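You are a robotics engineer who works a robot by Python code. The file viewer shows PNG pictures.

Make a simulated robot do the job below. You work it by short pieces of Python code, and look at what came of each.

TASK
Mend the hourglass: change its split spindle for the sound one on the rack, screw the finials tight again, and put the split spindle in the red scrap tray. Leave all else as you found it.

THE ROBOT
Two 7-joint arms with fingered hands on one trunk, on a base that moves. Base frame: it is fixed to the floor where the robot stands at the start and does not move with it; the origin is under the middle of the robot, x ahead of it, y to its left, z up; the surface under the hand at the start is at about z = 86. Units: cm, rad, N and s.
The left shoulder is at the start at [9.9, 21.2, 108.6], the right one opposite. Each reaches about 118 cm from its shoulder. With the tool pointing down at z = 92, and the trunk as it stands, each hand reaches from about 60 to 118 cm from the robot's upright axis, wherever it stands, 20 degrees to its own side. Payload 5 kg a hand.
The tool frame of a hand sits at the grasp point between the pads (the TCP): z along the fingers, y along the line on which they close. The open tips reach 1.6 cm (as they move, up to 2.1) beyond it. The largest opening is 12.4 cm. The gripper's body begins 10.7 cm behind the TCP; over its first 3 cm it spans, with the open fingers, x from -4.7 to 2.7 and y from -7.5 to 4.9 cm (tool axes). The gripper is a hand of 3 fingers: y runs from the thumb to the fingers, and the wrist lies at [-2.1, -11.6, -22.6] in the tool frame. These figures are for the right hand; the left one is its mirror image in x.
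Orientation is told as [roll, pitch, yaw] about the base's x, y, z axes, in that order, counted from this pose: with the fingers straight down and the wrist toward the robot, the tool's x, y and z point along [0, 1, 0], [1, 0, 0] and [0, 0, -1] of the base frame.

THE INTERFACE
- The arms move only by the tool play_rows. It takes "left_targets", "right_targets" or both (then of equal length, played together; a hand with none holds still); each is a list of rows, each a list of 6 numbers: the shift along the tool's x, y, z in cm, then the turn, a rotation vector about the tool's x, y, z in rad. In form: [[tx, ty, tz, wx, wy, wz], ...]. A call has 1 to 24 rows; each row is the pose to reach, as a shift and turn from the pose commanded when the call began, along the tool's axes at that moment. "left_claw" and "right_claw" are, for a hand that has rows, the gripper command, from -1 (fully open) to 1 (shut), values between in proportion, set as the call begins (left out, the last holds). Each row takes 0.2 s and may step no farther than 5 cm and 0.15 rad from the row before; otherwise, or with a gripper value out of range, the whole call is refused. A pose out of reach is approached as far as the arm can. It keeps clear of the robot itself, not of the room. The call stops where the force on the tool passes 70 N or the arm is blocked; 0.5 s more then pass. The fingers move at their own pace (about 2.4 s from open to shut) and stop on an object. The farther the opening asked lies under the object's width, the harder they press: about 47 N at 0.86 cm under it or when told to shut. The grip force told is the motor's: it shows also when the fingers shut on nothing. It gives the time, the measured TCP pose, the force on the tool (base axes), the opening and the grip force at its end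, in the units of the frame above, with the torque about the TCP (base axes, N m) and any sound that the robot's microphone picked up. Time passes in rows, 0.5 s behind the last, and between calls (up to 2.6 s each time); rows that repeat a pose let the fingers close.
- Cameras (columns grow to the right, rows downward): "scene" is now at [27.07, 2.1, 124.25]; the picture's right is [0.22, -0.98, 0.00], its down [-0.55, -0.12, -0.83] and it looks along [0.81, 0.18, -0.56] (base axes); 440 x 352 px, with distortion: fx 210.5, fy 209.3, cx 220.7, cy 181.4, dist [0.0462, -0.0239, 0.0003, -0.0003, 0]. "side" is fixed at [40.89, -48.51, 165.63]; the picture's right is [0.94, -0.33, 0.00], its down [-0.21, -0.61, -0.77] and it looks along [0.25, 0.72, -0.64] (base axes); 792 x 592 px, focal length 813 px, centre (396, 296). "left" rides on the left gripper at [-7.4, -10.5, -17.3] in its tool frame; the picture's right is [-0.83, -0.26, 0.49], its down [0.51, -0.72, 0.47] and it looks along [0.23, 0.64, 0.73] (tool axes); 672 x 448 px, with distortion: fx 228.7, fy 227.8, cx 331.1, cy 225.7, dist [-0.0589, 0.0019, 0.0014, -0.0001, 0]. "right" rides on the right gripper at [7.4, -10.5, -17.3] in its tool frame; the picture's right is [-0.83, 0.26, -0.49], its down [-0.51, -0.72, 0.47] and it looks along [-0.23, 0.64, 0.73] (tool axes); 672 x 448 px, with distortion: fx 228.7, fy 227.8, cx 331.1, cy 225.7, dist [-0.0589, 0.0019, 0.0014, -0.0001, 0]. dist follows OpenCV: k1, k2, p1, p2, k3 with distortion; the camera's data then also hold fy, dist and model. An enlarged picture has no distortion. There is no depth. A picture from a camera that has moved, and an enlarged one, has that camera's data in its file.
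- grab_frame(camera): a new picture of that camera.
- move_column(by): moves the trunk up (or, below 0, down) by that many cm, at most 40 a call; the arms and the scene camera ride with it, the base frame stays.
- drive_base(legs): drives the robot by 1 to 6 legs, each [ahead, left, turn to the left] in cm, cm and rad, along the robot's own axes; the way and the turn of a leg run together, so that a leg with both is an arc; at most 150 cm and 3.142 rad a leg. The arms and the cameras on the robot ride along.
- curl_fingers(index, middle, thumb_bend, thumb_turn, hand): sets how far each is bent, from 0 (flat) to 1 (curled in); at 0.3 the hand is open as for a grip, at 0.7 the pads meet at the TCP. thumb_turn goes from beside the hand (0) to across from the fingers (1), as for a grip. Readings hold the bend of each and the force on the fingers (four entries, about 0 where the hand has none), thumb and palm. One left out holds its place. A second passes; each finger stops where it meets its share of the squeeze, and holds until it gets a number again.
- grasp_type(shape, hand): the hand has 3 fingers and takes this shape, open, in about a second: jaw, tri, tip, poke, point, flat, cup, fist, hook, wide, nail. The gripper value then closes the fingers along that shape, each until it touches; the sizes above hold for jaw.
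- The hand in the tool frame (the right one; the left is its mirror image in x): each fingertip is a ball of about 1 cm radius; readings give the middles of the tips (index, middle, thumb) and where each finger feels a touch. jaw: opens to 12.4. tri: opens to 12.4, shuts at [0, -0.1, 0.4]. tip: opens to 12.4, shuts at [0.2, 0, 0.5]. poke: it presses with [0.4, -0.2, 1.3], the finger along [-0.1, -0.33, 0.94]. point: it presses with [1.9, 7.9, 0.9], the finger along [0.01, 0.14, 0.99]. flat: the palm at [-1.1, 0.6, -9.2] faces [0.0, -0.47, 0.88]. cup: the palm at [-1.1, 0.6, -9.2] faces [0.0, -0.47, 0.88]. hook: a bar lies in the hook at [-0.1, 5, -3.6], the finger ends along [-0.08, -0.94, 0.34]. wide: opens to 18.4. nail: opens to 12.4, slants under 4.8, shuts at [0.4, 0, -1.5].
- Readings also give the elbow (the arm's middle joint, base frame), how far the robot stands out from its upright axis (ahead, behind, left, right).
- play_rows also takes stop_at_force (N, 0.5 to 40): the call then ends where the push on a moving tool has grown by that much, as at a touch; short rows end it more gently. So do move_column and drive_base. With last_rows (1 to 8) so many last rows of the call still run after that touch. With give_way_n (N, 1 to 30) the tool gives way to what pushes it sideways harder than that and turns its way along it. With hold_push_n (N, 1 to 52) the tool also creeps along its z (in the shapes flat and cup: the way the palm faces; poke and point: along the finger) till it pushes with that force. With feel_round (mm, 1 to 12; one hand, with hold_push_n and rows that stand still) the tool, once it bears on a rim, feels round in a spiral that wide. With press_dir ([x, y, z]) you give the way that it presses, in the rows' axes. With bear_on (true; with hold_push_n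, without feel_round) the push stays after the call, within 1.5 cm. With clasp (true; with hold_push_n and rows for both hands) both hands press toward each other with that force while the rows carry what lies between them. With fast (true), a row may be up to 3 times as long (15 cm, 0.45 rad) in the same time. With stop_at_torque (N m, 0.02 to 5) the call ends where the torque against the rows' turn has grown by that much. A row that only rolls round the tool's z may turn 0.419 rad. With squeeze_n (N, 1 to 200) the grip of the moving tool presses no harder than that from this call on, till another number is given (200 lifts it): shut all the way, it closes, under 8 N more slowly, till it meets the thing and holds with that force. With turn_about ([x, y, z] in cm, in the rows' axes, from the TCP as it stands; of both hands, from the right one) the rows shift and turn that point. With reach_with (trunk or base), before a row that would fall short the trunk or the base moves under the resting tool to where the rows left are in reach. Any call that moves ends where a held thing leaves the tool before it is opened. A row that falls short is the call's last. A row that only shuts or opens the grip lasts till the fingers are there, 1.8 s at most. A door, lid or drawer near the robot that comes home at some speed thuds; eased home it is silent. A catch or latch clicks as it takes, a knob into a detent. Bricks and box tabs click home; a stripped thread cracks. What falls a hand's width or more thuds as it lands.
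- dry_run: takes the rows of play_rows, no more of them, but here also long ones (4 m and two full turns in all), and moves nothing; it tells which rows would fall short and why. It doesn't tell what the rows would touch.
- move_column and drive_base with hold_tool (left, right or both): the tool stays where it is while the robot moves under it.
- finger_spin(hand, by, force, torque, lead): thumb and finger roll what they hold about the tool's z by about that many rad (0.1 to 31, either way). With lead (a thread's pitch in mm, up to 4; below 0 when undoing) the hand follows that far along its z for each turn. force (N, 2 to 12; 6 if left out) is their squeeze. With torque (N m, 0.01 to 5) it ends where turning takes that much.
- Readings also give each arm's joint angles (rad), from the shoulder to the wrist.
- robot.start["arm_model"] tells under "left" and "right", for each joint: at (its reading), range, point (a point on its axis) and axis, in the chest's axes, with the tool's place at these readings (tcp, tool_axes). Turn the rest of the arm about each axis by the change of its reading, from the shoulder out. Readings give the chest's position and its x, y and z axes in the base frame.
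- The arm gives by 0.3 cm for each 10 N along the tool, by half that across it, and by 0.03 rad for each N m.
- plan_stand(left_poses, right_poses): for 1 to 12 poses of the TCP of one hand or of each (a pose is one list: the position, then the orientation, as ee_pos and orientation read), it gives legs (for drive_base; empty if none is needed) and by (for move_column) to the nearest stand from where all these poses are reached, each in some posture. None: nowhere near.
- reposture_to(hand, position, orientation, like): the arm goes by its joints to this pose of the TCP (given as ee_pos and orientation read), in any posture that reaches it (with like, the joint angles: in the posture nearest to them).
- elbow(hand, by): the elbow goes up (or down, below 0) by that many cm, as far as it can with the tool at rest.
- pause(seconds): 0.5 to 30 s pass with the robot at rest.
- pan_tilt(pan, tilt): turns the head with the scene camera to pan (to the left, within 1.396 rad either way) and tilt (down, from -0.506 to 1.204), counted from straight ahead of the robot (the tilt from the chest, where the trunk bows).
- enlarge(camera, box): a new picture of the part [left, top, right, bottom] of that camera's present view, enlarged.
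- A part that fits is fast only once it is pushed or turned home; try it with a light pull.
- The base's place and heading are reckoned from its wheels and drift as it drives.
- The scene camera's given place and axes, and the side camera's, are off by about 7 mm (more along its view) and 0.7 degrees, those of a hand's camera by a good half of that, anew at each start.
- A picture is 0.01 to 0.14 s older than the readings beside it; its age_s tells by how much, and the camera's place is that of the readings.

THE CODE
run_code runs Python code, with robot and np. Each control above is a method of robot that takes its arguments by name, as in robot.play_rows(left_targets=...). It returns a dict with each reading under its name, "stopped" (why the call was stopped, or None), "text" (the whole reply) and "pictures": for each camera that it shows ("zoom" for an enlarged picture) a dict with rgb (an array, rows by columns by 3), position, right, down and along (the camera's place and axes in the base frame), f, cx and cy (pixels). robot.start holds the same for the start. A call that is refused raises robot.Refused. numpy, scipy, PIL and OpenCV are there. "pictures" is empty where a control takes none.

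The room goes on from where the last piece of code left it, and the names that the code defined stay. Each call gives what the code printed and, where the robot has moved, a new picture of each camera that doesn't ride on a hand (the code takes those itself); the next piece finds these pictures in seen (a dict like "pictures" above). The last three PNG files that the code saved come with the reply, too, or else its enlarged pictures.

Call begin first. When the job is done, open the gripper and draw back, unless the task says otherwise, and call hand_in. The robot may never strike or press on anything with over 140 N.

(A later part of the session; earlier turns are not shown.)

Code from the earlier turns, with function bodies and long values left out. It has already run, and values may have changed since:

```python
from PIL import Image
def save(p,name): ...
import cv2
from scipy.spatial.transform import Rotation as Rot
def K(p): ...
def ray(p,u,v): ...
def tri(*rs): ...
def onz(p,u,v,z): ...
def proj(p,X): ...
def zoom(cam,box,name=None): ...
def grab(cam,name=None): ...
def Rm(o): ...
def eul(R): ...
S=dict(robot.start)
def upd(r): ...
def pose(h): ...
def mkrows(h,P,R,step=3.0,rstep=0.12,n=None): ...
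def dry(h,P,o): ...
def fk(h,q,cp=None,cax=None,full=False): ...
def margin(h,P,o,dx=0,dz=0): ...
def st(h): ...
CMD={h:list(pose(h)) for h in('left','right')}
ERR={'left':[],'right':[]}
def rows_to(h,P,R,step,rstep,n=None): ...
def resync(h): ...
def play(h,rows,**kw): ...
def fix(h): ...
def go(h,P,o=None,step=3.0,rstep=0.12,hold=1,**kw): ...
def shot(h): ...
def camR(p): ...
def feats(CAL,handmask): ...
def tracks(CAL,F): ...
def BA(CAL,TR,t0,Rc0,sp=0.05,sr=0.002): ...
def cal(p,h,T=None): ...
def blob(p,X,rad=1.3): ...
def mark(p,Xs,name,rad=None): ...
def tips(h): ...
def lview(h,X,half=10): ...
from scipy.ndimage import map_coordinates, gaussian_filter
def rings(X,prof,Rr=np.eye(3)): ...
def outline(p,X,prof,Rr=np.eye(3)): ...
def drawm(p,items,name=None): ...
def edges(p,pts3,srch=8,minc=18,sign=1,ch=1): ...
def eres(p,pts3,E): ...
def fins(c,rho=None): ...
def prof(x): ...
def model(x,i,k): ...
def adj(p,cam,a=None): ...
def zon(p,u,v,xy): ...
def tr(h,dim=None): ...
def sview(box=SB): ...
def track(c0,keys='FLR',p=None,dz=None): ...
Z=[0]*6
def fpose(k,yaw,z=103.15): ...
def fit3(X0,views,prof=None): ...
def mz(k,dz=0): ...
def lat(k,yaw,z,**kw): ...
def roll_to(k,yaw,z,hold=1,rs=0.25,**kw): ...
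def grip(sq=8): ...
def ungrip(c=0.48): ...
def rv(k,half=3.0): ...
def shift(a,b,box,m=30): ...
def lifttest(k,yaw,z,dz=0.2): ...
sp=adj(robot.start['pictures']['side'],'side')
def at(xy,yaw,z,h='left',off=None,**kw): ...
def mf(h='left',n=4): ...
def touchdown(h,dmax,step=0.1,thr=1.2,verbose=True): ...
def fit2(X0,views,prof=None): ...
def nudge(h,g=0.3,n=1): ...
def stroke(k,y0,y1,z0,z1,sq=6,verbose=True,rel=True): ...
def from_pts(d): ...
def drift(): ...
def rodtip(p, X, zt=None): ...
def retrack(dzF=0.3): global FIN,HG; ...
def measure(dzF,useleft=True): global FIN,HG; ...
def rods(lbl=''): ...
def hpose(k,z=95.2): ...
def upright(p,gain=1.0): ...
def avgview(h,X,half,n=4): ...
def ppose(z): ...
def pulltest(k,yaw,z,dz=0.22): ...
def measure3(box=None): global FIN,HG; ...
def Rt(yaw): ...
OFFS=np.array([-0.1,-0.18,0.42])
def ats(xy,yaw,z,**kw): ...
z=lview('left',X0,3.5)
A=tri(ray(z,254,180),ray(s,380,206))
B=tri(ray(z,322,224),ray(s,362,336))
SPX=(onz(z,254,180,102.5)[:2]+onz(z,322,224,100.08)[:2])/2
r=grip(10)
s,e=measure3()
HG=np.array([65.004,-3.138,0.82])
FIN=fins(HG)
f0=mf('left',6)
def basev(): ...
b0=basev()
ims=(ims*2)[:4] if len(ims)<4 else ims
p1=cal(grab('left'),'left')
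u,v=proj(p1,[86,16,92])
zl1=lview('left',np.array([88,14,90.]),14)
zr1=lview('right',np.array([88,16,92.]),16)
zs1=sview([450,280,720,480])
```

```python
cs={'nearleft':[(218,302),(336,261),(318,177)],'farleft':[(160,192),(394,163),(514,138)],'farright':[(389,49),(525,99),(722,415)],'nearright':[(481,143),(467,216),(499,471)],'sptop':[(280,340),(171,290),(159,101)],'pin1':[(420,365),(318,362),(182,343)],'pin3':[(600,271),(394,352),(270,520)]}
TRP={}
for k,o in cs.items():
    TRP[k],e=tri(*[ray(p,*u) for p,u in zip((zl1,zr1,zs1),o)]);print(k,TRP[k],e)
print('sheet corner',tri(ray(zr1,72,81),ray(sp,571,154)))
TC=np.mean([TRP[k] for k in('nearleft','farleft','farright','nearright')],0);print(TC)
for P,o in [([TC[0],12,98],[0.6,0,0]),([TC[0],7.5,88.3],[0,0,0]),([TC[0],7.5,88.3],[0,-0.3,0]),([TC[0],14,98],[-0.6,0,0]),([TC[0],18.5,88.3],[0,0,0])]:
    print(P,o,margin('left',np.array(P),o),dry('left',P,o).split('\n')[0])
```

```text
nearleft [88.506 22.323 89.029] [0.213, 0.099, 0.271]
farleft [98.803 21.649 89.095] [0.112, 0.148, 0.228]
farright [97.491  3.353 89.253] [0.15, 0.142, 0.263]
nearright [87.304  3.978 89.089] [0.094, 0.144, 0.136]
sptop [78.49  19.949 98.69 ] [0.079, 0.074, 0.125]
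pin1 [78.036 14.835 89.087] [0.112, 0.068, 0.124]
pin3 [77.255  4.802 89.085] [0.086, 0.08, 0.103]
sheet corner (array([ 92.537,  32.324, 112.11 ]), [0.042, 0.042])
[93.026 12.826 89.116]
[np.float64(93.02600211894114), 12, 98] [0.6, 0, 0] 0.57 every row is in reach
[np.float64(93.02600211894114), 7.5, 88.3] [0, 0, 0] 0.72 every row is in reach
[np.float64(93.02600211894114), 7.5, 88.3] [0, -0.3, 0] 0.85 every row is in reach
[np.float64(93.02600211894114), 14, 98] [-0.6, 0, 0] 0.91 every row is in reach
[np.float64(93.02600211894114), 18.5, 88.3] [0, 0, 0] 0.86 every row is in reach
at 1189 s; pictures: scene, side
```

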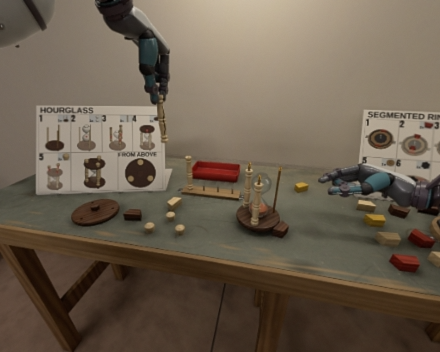

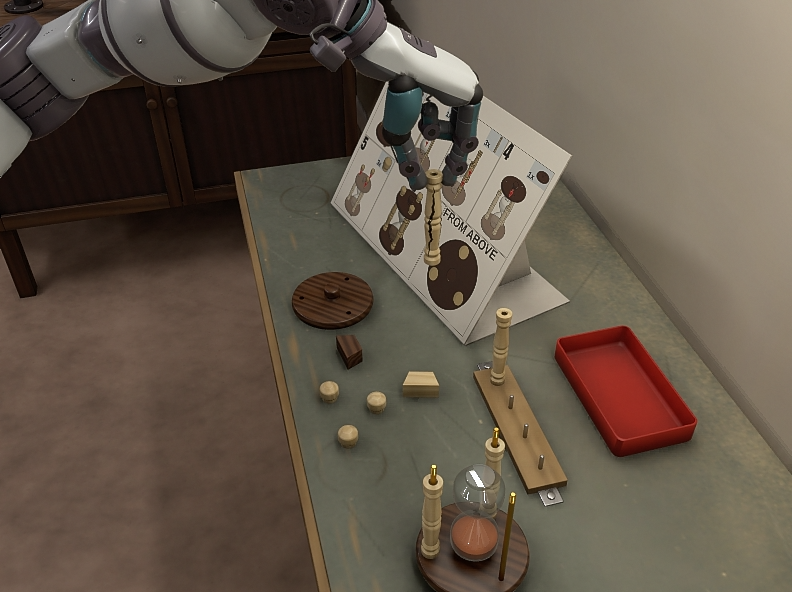

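```python
print('wall',onz(zs1,792,305,86.2),onz(zs1,555,0,86.2))
ax=np.array([0.067,0.998,0]);tyaw=-0.067
def clear(h='left'):
    P=fk(h,S[h+'_joint angles'],full=True)[2];a,b=P[3],P[5];out={}
    for k,X in {'F':np.r_[FIN['F'][:2],102.5],'L':np.r_[FIN['L'][:2],102.5],'sp':TRP['sptop'],'sheet':np.array([92.5,32.3,112.1]),'sheet2':np.array([85,30.6,99])}.items():
        t=np.clip((X-a)@(b-a)/((b-a)@(b-a)),0,1);out[k]=round(float(np.linalg.norm(a+t*(b-a)-X)),1)
    return out
def lay(a,roll,up=0,**kw):
    R=Rm([roll,0,tyaw])@Rot.from_rotvec([-0.05,0,0]).as_matrix()
    X=np.r_[TC[:2],86.4]+ax*(5.5-11*np.sin(a))+[0,0,11*np.cos(a)+1.0*np.sin(a)+up]
    return go('left',X-R@OFFS,R,**kw)
ats(np.array([80,10]),tyaw,117,step=1.5);lay(0,0,up=10,step=1.5) if False else None
ats(np.array([92,11]),tyaw,112,step=1.5,hold=2);nudge('left',0.4);print(clear())
lay(0.6,0.6,up=7,step=1.2,rstep=0.06,hold=2);nudge('left',0.4);print(clear(),ERR['left'][-1])
lay(0.6,0.6,up=1.0,step=1.0,hold=2);print(clear(),ERR['left'][-1]);st('left')
save(sview([520,280,720,480]),'a.png');zoom('scene',[170,100,270,190],'b.png');
```

```text
wall [107.02   10.368  86.2  ] [108.97   33.558  86.2  ]
{'F': 34.3, 'L': 36.2, 'sp': 33.5, 'sheet': 31.4, 'sheet2': 37.3}
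{'F': 21.4, 'L': 24.4, 'sp': 27.2, 'sheet': 33.6, 'sheet2': 35.0} [ 0.004 -0.136  0.037 -0.     0.001  0.001]
{'F': 16.7, 'L': 20.8, 'sp': 22.9, 'sheet': 32.3, 'sheet2': 31.8} [ 0.014  0.024 -0.053 -0.     0.001  0.001]
left pos [93.14, 11.97, 97.4] ori [0.6, -0.04, -0.094] F [-0.4, -1.0, -0.2] T [0.03, 0.0, 0.0] w 1.05 ff 9.6 tips [[-0.3, 1.3, 0.6], [1.35, -0.2, -7.06], [-0.06, -2.08, 0.45]] q [2.407, 0.218, -1.824, 0.967, 0.988, -1.285, 0.578]
at 1200 s; pictures: scene, side, a.png, b.png
```

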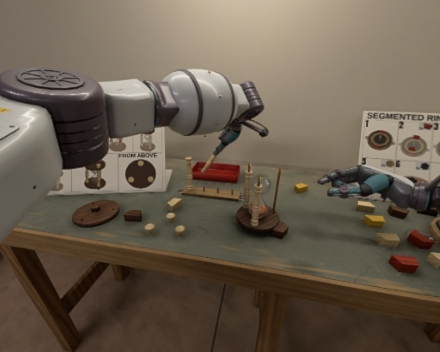

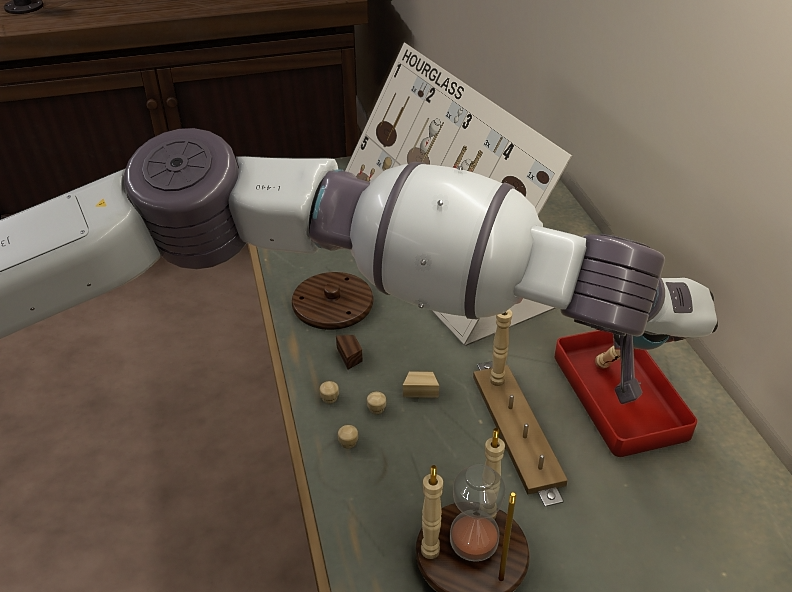

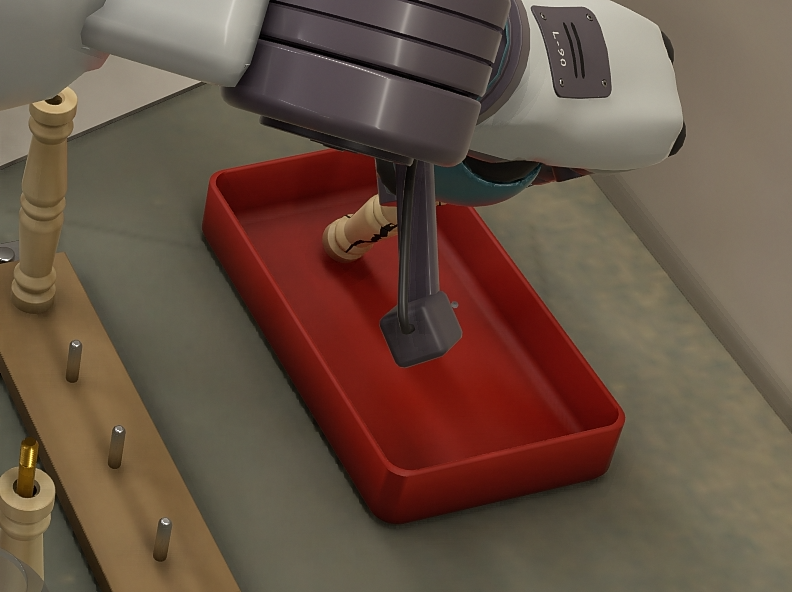

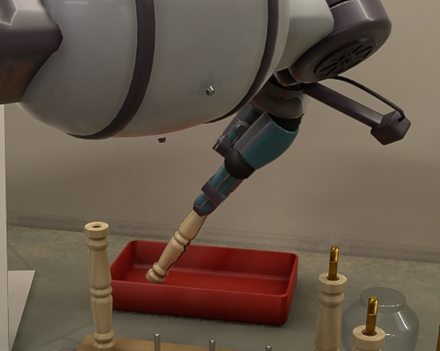

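```python
lay(0.6,0.6,up=0.1,step=0.2,hold=3);print(S['left_wrist_force'])
play('left',[Z]*2,left_claw=1.0,squeeze_n=5)
okk=True
for a,roll in [(0.7,0.56),(0.85,0.46),(1.0,0.36),(1.15,0.26),(1.3,0.15),(1.42,0.07),(1.5,0.03)]:
    lay(a,roll,up=0.0,step=0.35,rstep=0.03,hold=3);c=clear();f=np.array(S['left_mean force']);print(a,c,f,S.get('left_touch'))
    if min(c['F'],c['L'],c['sp'])<11.5 or np.linalg.norm(f)>5 or S['stopped']: okk=False;break
save(sview([520,280,720,480]),'a.png');zoom('scene',[170,110,270,200],'b.png');save(lview('left',np.r_[TC[:2],87.5],10),'c.png')
```

```text
[1.0, -1.5, 0.7]
0.7 {'F': 15.7, 'L': 20.0, 'sp': 21.9, 'sheet': 32.1, 'sheet2': 31.1} [ 0.02 -0.37  0.56] [[-0.16, 0.62, 0.52], None, [-0.01, -1.24, 0.4]]
0.85 {'F': 15.7, 'L': 20.2, 'sp': 21.3, 'sheet': 31.5, 'sheet2': 30.3} [ 0.03 -0.02  0.31] [[-0.19, 0.6, 0.54], None, [-0.06, -1.33, 0.48]]
1.0 {'F': 15.8, 'L': 20.5, 'sp': 20.0, 'sheet': 30.3, 'sheet2': 29.1} [-0.27 -0.22  0.06] [[-0.18, 0.53, 0.52], None, [0.03, -1.36, 0.48]]
1.15 {'F': 16.1, 'L': 21.1, 'sp': 18.9, 'sheet': 29.1, 'sheet2': 27.8} [-0.19 -0.28  0.31] [[-0.16, 0.61, 0.47], None, [-0.02, -1.26, 0.37]]
1.3 {'F': 16.3, 'L': 21.6, 'sp': 16.8, 'sheet': 27.5, 'sheet2': 25.7} [-0.15 -0.07 -0.17] [[-0.19, 0.57, 0.48], None, [-0.04, -1.25, 0.38]]
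1.42 {'F': 16.8, 'L': 22.3, 'sp': 15.1, 'sheet': 26.1, 'sheet2': 23.9} [0.18 0.03 0.07] [[-0.18, 0.57, 0.54], None, [0.0, -1.33, 0.4]]
1.5 {'F': 16.8, 'L': 22.5, 'sp': 14.0, 'sheet': 25.5, 'sheet2': 23.0} [-0.13 -0.07 -0.01] [[-0.15, 0.61, 0.55], None, [0.04, -1.36, 0.35]]
at 1214 s; hardest press of base, trunk or arm so far: 33 N; pictures: scene, side, a.png, b.png, c.png
```

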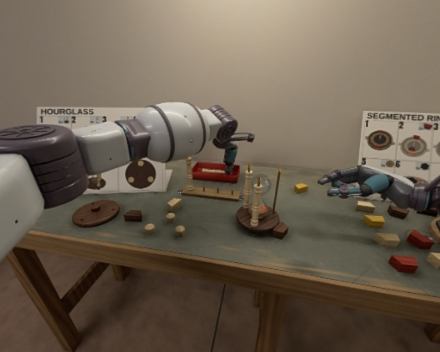

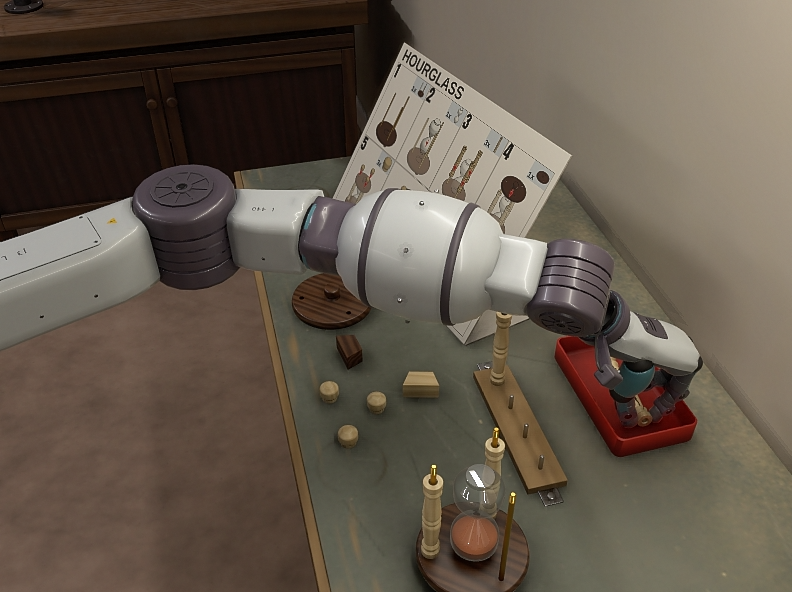

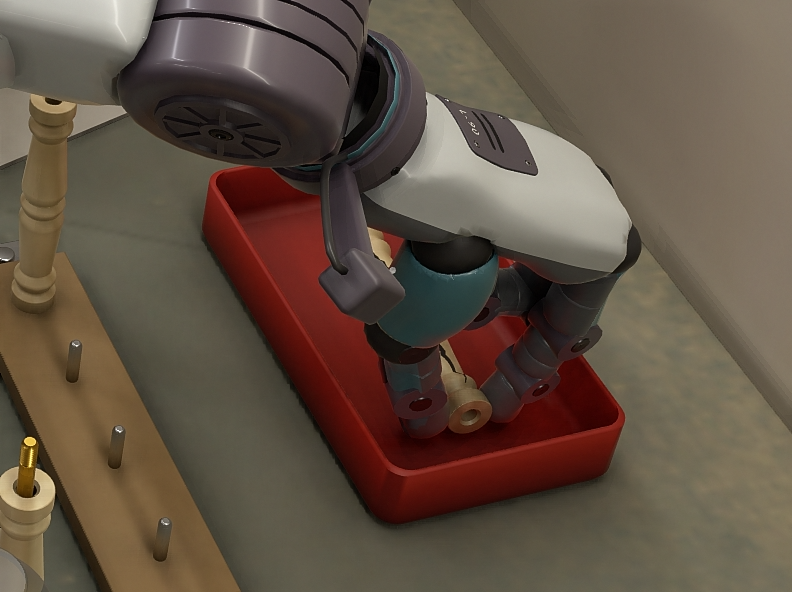

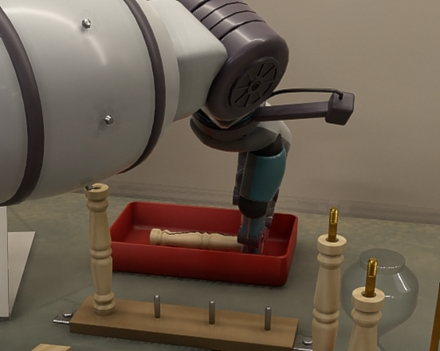

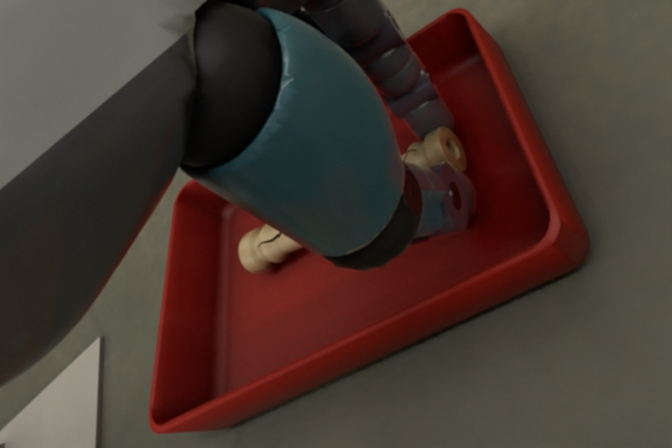

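```python
print(S['text'])
print(fk('left',S['left_joint angles'],full=True)[2]);print(fk('right',S['right_joint angles'],full=True)[2])
zoom('side',[100,120,640,400],'a.png');zoom('scene',[0,90,240,260],'b.png');grab('right','c.png');
```

```text
clock: 1213.6
left_ee_pos: [92.99, 7.36, 88.5]
left_orientation: [0.032, -0.054, -0.065]
left_wrist_force: [0.1, -0.1, -0.4]
left_mean force: [-0.13, -0.07, -0.01]
left_ft_torque: [0.04, -0.03, -0.03]
left_gripper_width: 0.93
left_finger_force: 5.1
left_shape: tip
left_bend: [0.66, 1.0, 0.65, 1.0]
left_finger forces: [5.3, 0.0, 0.0, 0.0, 5.5, 0.0]
left_fingertips: [[-0.3, 1.3, 0.6], [1.32, -0.29, -6.85], [-0.06, -2.08, 0.45]]
left_touch: [[-0.15, 0.61, 0.55], -, [0.04, -1.36, 0.35]]
left_joint angles: [2.232, 0.351, -1.607, 1.03, 1.14, -1.03, 0.735]
left_elbow: [43.79, 34.15, 110.35]
right_ee_pos: [67.87, -20.88, 97.38]
right_orientation: [1.341, 0.0, 0.103]
right_wrist_force: [-0.8, -0.1, -0.5]
right_mean force: [-0.19, 0.13, 0.23]
right_ft_torque: [-0.01, -0.02, -0.02]
right_gripper_width: 3.76
right_finger_force: 0.0
right_shape: tip
right_bend: [0.58, 0.93, 0.59, 1.0]
right_finger forces: [0.0, 0.1, 0.0, 0.1, 0.0, 0.0]
right_fingertips: [[0.17, 2.77, 0.52], [-1.26, -0.41, -5.64], [-0.05, -2.79, 0.37]]
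right_joint angles: [1.241, 0.862, -0.356, 1.707, -1.229, 0.864, -2.527]
right_elbow: [19.06, -56.45, 84.88]
left joints allow a turn about the tool's z of: [1.047, -1.222]
the right forearm leant on something, up to 12 N
trunk travel left (down, up): [-27.9, 28.4]
robot x, y, heading: [-12.0, 0.09, 0.003]
stands out: [110.0, 29.7, 42.6, 65.9]
chest position: [-3.98, 0.18, 110.32]
chest axes: [[0.8101, 0.0023, -0.5862], [-0.0033, 1.0, -0.0006], [0.5862, 0.0024, 0.8101]]
head pan, tilt: [0.119, 0.501]
hardest press of base, trunk or arm so far: 33 N
[[ -2.402  12.975 109.14 ]
 [ -2.43   21.355 109.135]
 [ 11.02   26.336 109.6  ]
 [ 43.658  34.591 110.594]
 [ 56.931  28.566 110.692]
 [ 80.373   9.8   110.582]
 [ 83.914   9.708 106.369]]
[[ -2.318 -12.615 109.155]
 [ -2.29  -20.985 109.16 ]
 [  3.135 -31.875 101.537]
 [ 19.078 -56.432  84.906]
 [ 32.993 -54.351  88.733]
 [ 58.747 -44.412 100.545]
 [ 61.603 -39.814  99.544]]
at 1214 s; hardest press of base, trunk or arm so far: 33 N; pictures: a.png, b.png, c.png
```

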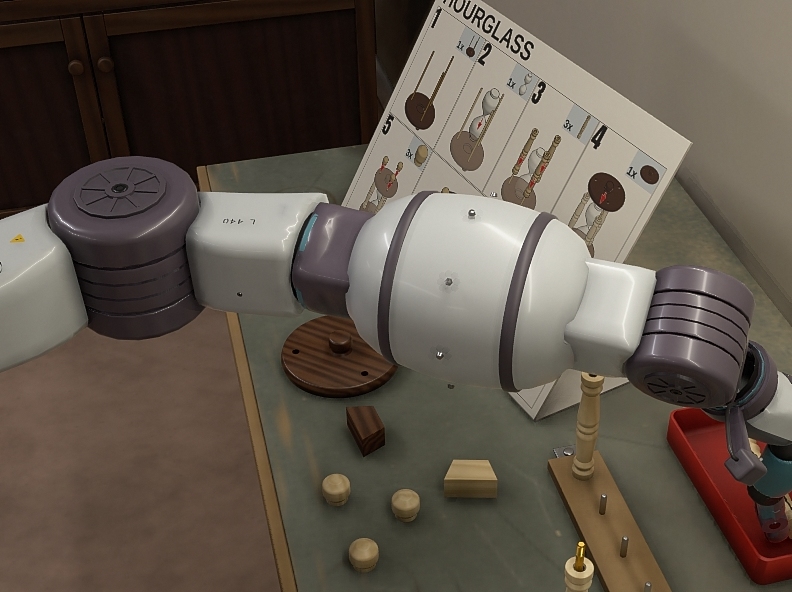

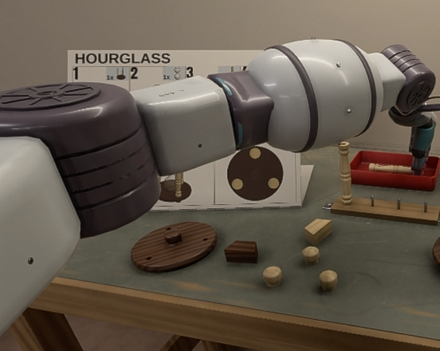

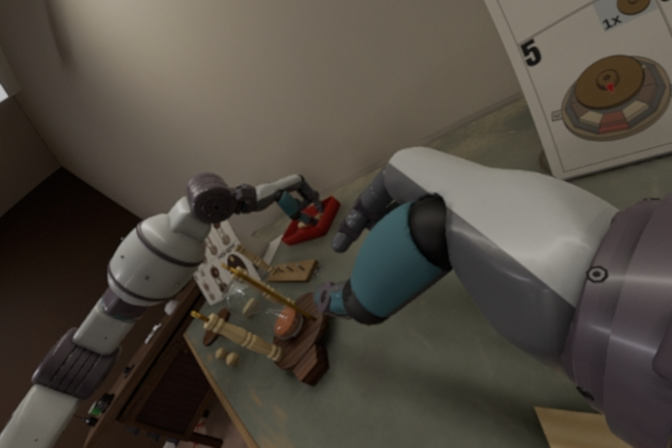

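```python
r=upd(robot.elbow(hand='right',by=16));print(r['stopped'],S['right_elbow'],[l for l in r['text'].split('\n') if 'leant' in l or 'hardest' in l])
resync('right');go('right',CMD['right'][0]+[0,0,3],hold=2);nudge('right',0.5)
print(S['right_elbow'],[l for l in S['text'].split('\n') if 'leant' in l or 'hardest' in l]);st('left');print(CMD['left'][0])
r=upd(robot.pan_tilt(pan=-0.7,tilt=0.6));grab('scene','a.png');zoom('scene',[110,80,400,310],'b.png')
r=upd(robot.pan_tilt(pan=0.12,tilt=0.5))
```

```text
None [18.62, -63.44, 100.45] ['the right forearm leant on something, up to 11 N', 'hardest press of base, trunk or arm so far: 33 N']
[18.61, -63.4, 100.55] ['hardest press of base, trunk or arm so far: 33 N']
left pos [92.92, 7.43, 88.59] ori [0.034, -0.05, -0.064] F [-0.7, -0.1, 0.4] T [0.01, 0.02, -0.01] w 0.93 ff 5.2 tips [[-0.3, 1.3, 0.6], [1.32, -0.29, -6.85], [-0.06, -2.08, 0.45]] q [2.244, 0.351, -1.63, 1.031, 1.155, -1.021, 0.74]
[92.824  7.44  88.607]
at 1220 s; hardest press of base, trunk or arm so far: 33 N; pictures: scene, side, a.png, b.png
```

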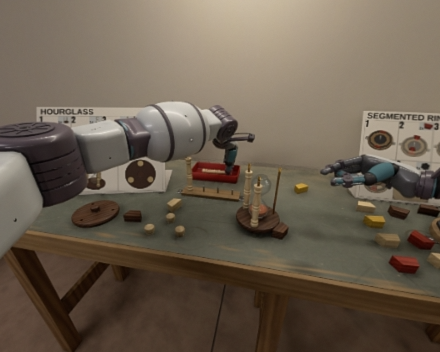

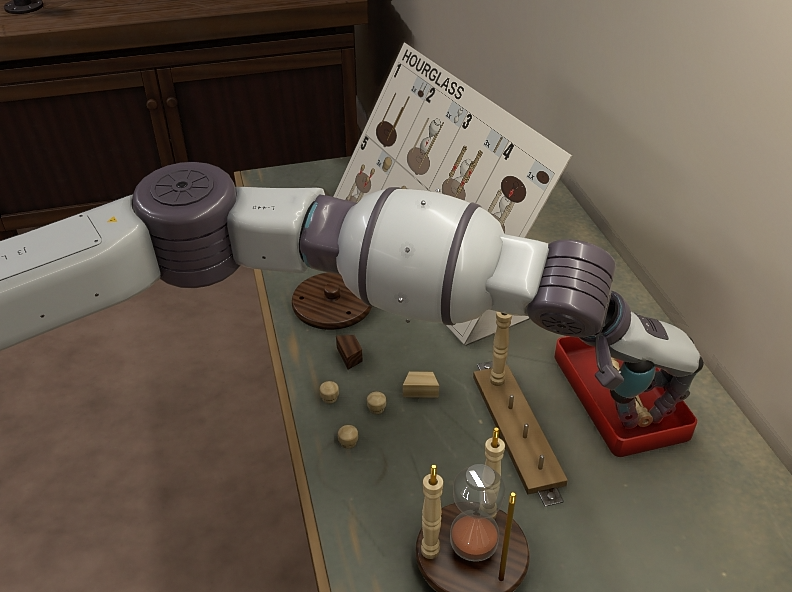

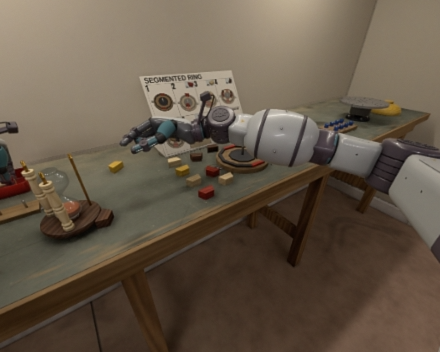

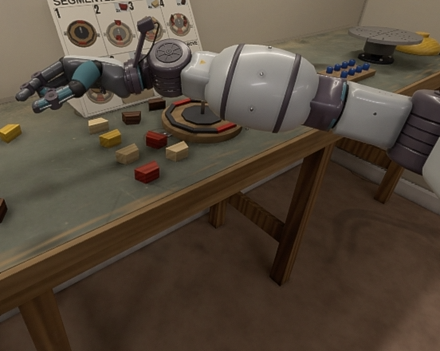

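```python
def upd(r):
    for k in ('left_touch','right_touch'): S[k]=None
    for k,v in r.items():
        if k not in('pictures',): S[k]=v
    for l in r.get('text','').split('\n'):
        if 'leant' in l or 'sound' in l or 'heard' in l: print('!!',l)
    for h in('left','right'):
        if h+'_elbow' in r and r[h+'_elbow'][2]<92: print('!! low elbow',h,r[h+'_elbow'])
    return r
touchdown('left',0.75,0.15,thr=0.7)
play('left',[Z]*5,left_claw=0.55)
go('left',CMD['left'][0]+[0,0,3],step=0.5);go('left',CMD['left'][0]+[0,0,14],step=1.5);go('left',[82,14,112],[0,0,-0.3],hold=2);nudge('left',0.4)
save(sview([520,280,720,480]),'a.png');print(S['right_elbow'],S['left_elbow'])
```

```text
88.46 [ 0.1  -0.15 -0.17] | 88.31 [ 0.08 -0.01  0.28] | 88.16 [-0.01 -0.08  1.17] | touch
[18.74, -63.49, 100.42] [37.86, 44.42, 120.45]
at 1235 s; hardest press of base, trunk or arm so far: 33 N; pictures: scene, side, a.png
```

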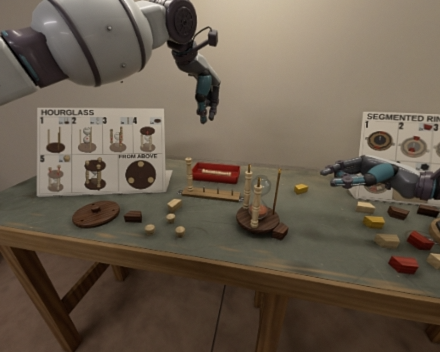

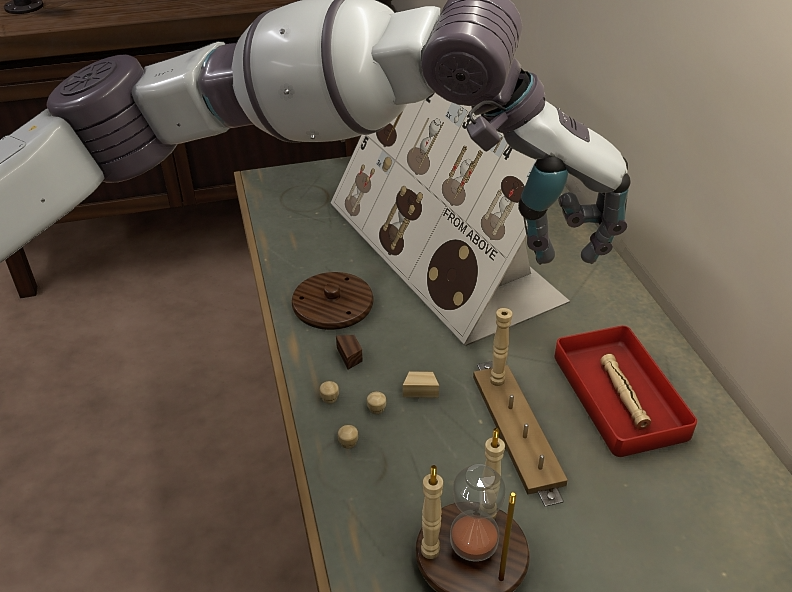

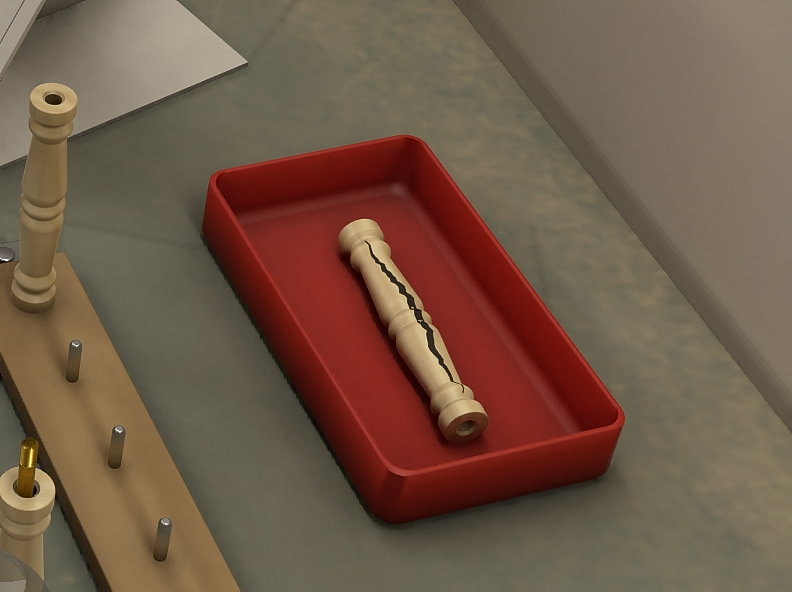

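```python
SX=TRP['sptop'].copy()
ats(SX,0.2,106,hold=2,left_claw=0.45);print(ERR['left'][-1]);nudge('left',0.4)
ats(SX+[-1.5,0.5,0],0.3,103,hold=2,step=1.5);print(ERR['left'][-1]);nudge('left',0.3);za=lview('left',SX,3)
ats(SX+[-1,1,0],-1.0,103,hold=2);print(ERR['left'][-1]);nudge('left',0.3);zb=lview('left',SX,3)
ats(SX,-0.3,102,hold=2);print(ERR['left'][-1]);nudge('left',0.3);zc_=lview('left',SX,3)
CP=[(1.0,0),(1.0,-0.72)]
def hole(p,X):
    u,v=proj(p,X);sc=p['f']/np.linalg.norm(X-p['position'])
    g=gaussian_filter(p['rgb'][...,1].astype(float),1);yy,xx=np.mgrid[:g.shape[0],:g.shape[1]]
    w=np.hypot(xx-u,yy-v)<0.75*sc;lo=np.percentile(g[w],3);hi=np.percentile(g[w],75)
    m=((g<lo+0.4*(hi-lo))&w).astype('u1');n,l,s_,c=cv2.connectedComponentsWithStats(m);k=1+np.argmax(s_[1:,4]);return c[k]
hs=[hole(p,SX) for p in (za,zb,zc_)];print(hs)
print(tri(*[ray(p,*h) for p,h in zip((za,zb,zc_),hs)]),[onz(p,*h,98.6) for p,h in zip((za,zb,zc_),hs)])
ims=[mark(dict(p,rgb=drawm(p,[(SX,CP)])),[onz(p,*h,98.6)],None) for p,h in zip((za,zb,zc_),hs)]
Image.fromarray(np.hstack([im[:,150:520] for im in ims])).save('a.png')
```

```text
[-0.056  0.072  0.062  0.002 -0.002 -0.003]
[-0.042  0.049 -0.018 -0.    -0.006  0.003]
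[-0.01  -0.029  0.032  0.001  0.003  0.002]
[-0.081 -0.058 -0.068 -0.006  0.003  0.003]
[array([337.106, 233.199]), array([331.845, 206.188]), array([333.951, 223.676])]
(array([78.313, 19.863, 98.999]), [0.094, 0.072, 0.054]) [array([78.406, 19.967, 98.6  ]), array([78.632, 19.723, 98.6  ]), array([78.565, 19.983, 98.6  ])]
at 1242 s; hardest press of base, trunk or arm so far: 33 N; pictures: scene, side, a.png
```

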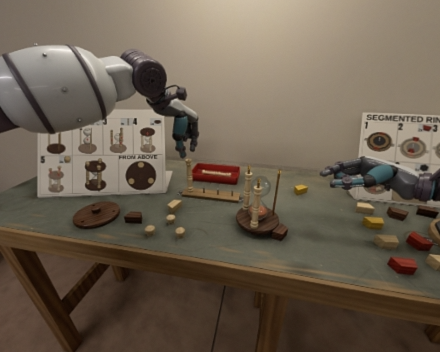

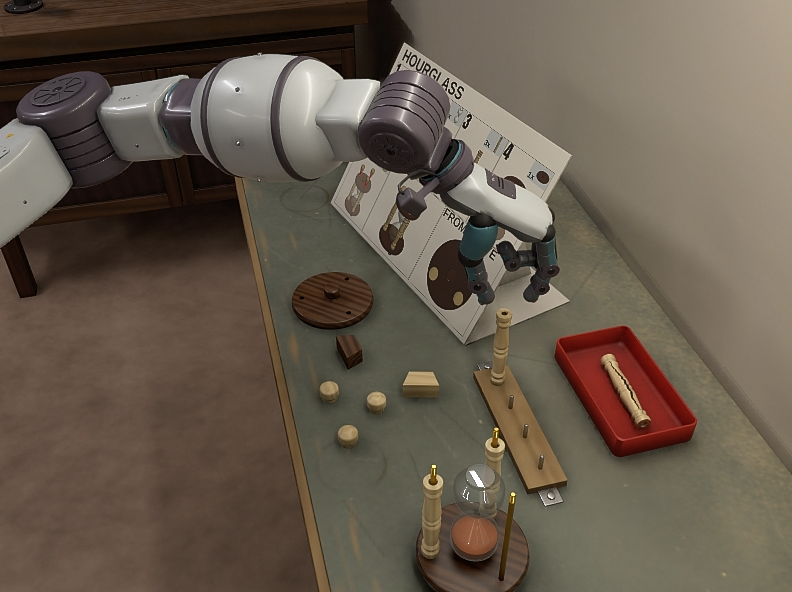

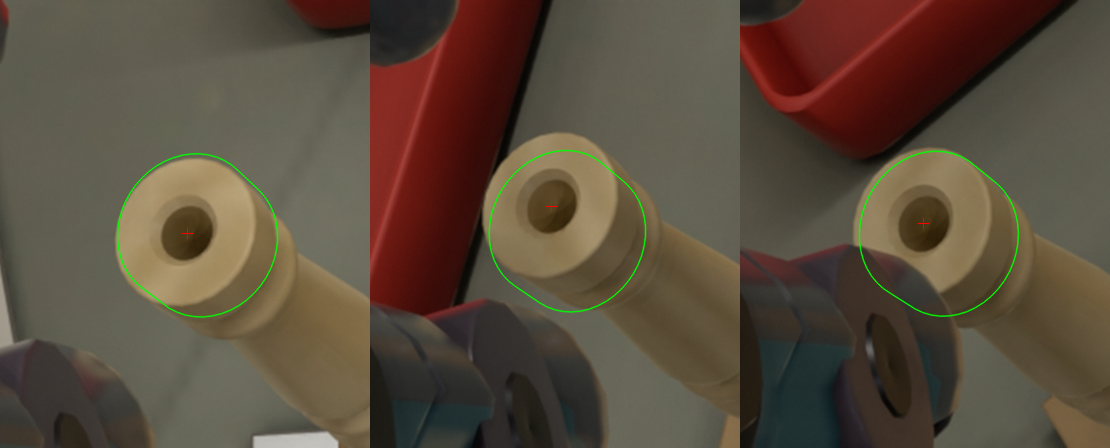

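```python
SXY=onz(zc_,*hs[2],98.75)[:2];print(SXY)
ats(SXY,-0.3,98.5,step=0.6,hold=2);print(ERR['left'][-1]);f0=mf('left',6)
r=grip(10);st('left');print(r.get('left_touch'),f0,mf('left',6))
a=sview([470,285,550,345])
for dz in (0.5,1.5,2.6,3.6):
    ats(SXY,-0.3,98.5+dz,step=0.2,hold=5);f=np.array(S['left_mean force'])-f0;print(dz,f)
    if f[2]<-2: break
b=sview([440,260,600,400])
Image.fromarray(np.hstack([a['rgb'],b['rgb']])).save('a.png')
```

```text
[78.474 19.959]
[-0.006  0.023 -0.068 -0.004  0.001  0.001]
left pos [78.63, 20.06, 98.87] ori [-0.004, -0.05, -0.299] F [0.4, -1.0, 1.0] T [0.03, -0.01, 0.05] w 1.32 ff 10.2 tips [[-0.31, 1.65, 0.45], [1.3, -0.34, -6.95], [-0.02, -1.66, 0.27]] q [2.323, 0.801, -1.532, 1.548, 1.34, -1.082, 0.513]
[[-0.25, 1.03, 0.46], None, [-0.11, -0.95, 0.39]] [-0.13 -0.09 -0.16] [-0.03  0.09  0.19]
0.5 [0.09 0.09 0.19]
1.5 [ 0.36  0.02 -0.26]
2.6 [0.28 0.04 0.07]
3.6 [0.06 0.02 0.03]
at 1258 s; hardest press of base, trunk or arm so far: 33 N; pictures: scene, side, a.png
```

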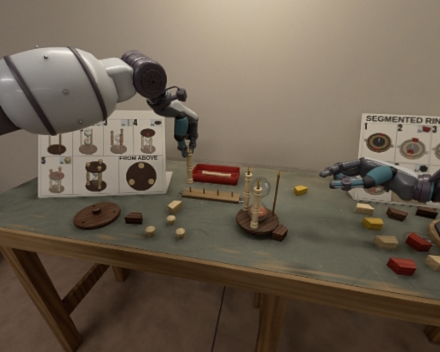

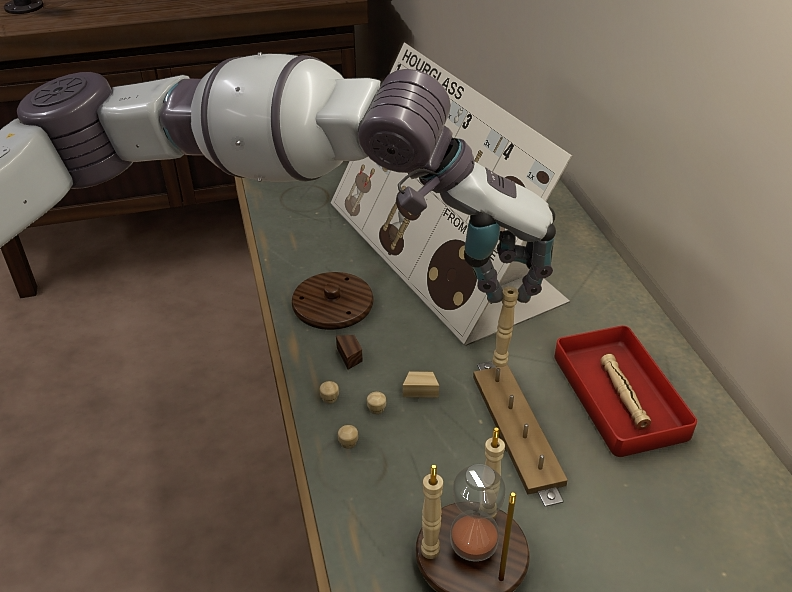

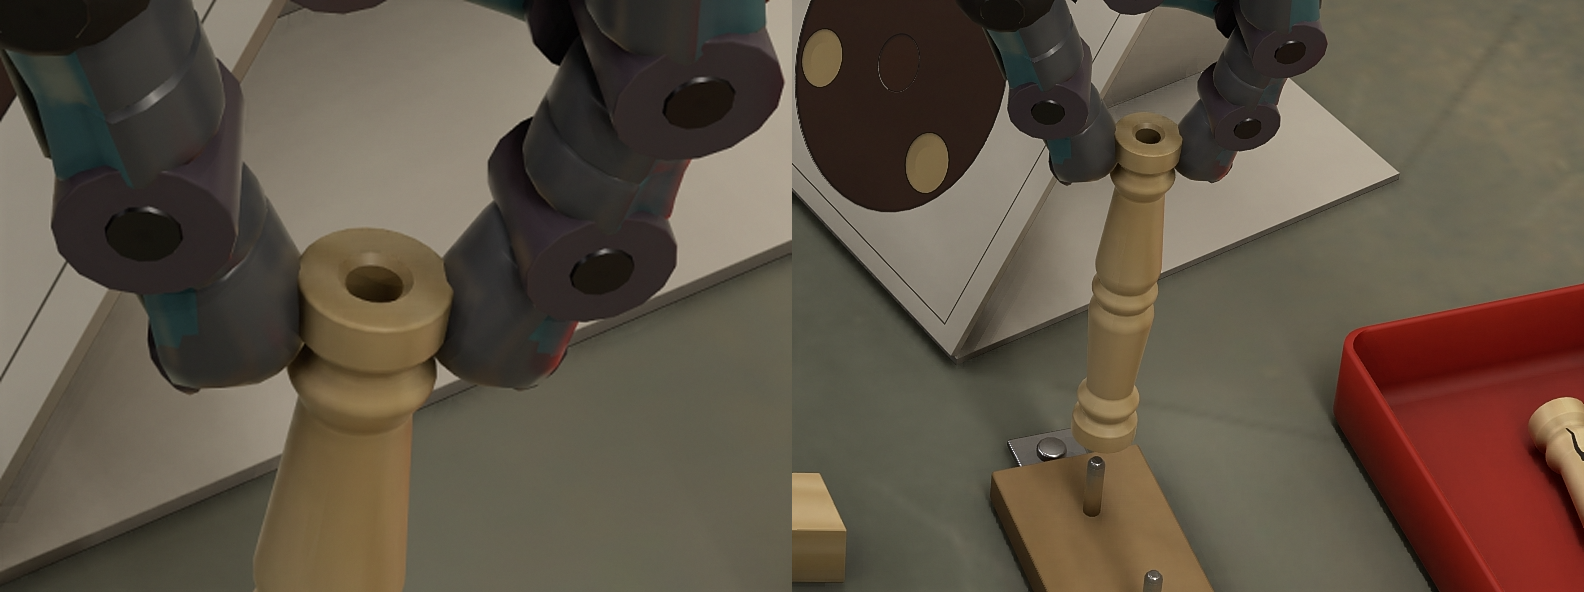

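```python
ats(SXY,-0.3,108,step=1);ats(np.array([74,10]),-0.1,117,step=1.2);ats(SPX,0.15,117,step=1.2,hold=2);nudge('left',0.4)
ats(SPX,0.15,115.4,step=0.5,hold=2);print(ERR['left'][-1]);nudge('left',0.3)
def planeview(p,X,hw,z0,z1,res=0.025):
    d=np.r_[np.array(X[:2])-p['position'][:2],0];d/=np.linalg.norm(d);e=np.array([d[1],-d[0],0])
    s=np.arange(-hw,hw+1e-6,res);zz=np.arange(z1,z0-1e-6,-res);SS,ZZ=np.meshgrid(s,zz)
    G=np.r_[X[:2],0]+SS[...,None]*e+ZZ[...,None]*np.array([0,0,1.])
    c=(G-p['position'])@camR(p);u=p['f']*c[...,0]/c[...,2]+p['cx'];v=p['f']*c[...,1]/c[...,2]+p['cy']
    return cv2.remap(p['rgb'],u.astype('f4'),v.astype('f4'),cv2.INTER_CUBIC),e
def camview(cam,X,half):
    if cam in('left','right'): return lview(cam,X,half)
    p=adj(grab(cam),cam);u,v=proj(p,X);w=half*p['f']/np.linalg.norm(X-p['position']);H,W=p['rgb'].shape[:2]
    return adj(zoom(cam,[max(0,u-w*1.25),max(0,v-w),min(W,u+w*1.25),min(H,v+w)]),cam)
def grid(im,hw,z0,z1,res):
    im=im.copy();c=int(round(hw/res));im[::3,c]=(0,255,255)
    for k in (-1,1):
        cc=int(round((hw+k)/res))
        if 0<=cc<im.shape[1]: im[::8,cc]=(0,255,255)
    for zz in range(int(np.ceil(z0)),int(z1)+1):
        r=int(round((z1-zz)/res))
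        if r<im.shape[0]: im[r,:12]=(255,255,0);cv2.putText(im,str(zz),(13,r+4),0,0.35,(255,255,0))
    return im
def pv(X,z0,z1,hw=1.6,res=0.0125,cams=('right','scene','side')):
    out=[];Xc=np.r_[X[:2],(z0+z1)/2]
    for cam in cams:
        p=camview(cam,Xc,max((z1-z0)/2*1.15,hw*1.2));im,e=planeview(p,X,hw,z0,z1,res);out.append((im,e,p))
    return out
def showpv(o,z0,z1,hw,res,name,gain=1.3):
    Image.fromarray(np.hstack([grid((255*(im/255.)**(1/gain)).astype('u1'),hw,z0,z1,res) for im,e,p in o])).save(name)
o1=pv(SPX,100.5,106.5);showpv(o1,100.5,106.5,1.6,0.0125,'a.png');print([x[1] for x in o1])
o2=pv(SPX,88,117,hw=3,res=0.04);showpv(o2,88,117,3,0.04,'b.png')
```

```text
[ 0.073  0.012 -0.138  0.001 -0.003 -0.001]
[array([ 0.971, -0.24 ,  0.   ]), array([-0.176, -0.984,  0.   ]), array([ 0.851, -0.526,  0.   ])]
at 1268 s; hardest press of base, trunk or arm so far: 33 N; pictures: scene, side, a.png, b.png
```

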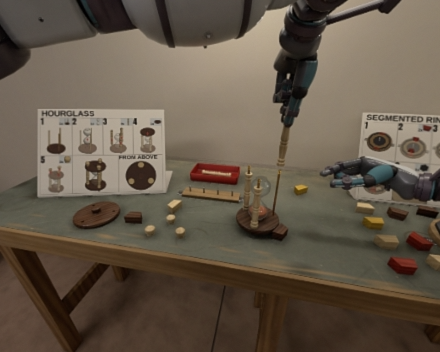

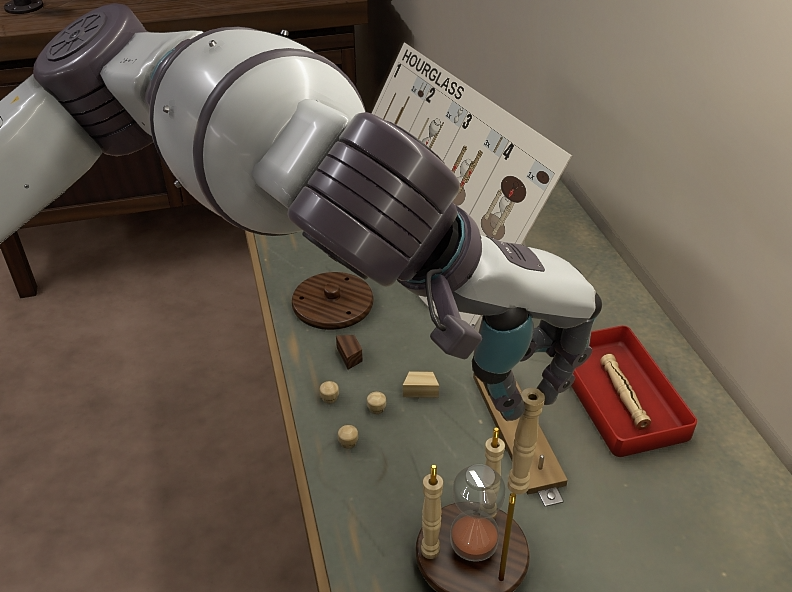

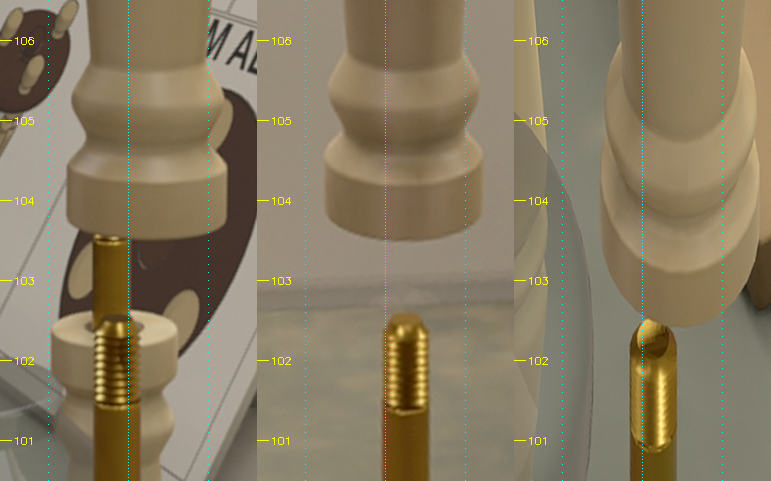

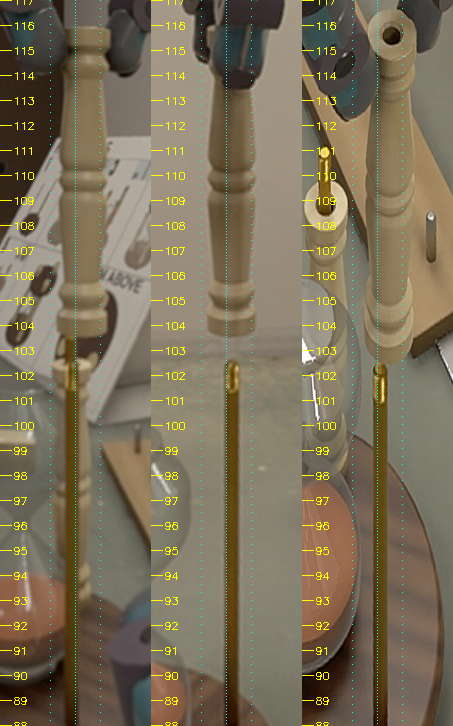

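```python
def about(h,C,rv,dp=(0,0,0),**kw):
    Q=Rot.from_rotvec(rv).as_matrix();P,R=CMD[h];return go(h,np.array(C)+Q@(P-C)+dp,Q@R,**kw)
about('left',np.r_[SPX,103.9],[0,-0.013,0],[-0.36,0.03,-0.75],step=0.2,hold=3);print(ERR['left'][-1])
o1=pv(SPX,100.5,106.5);showpv(o1,100.5,106.5,1.6,0.0125,'a.png')
o2=pv(SPX,110.5,116.5);showpv(o2,110.5,116.5,1.6,0.0125,'b.png')
```

```text
[-0.004  0.008 -0.108  0.001 -0.001 -0.005]
at 1269 s; hardest press of base, trunk or arm so far: 33 N; pictures: scene, side, a.png, b.png
```

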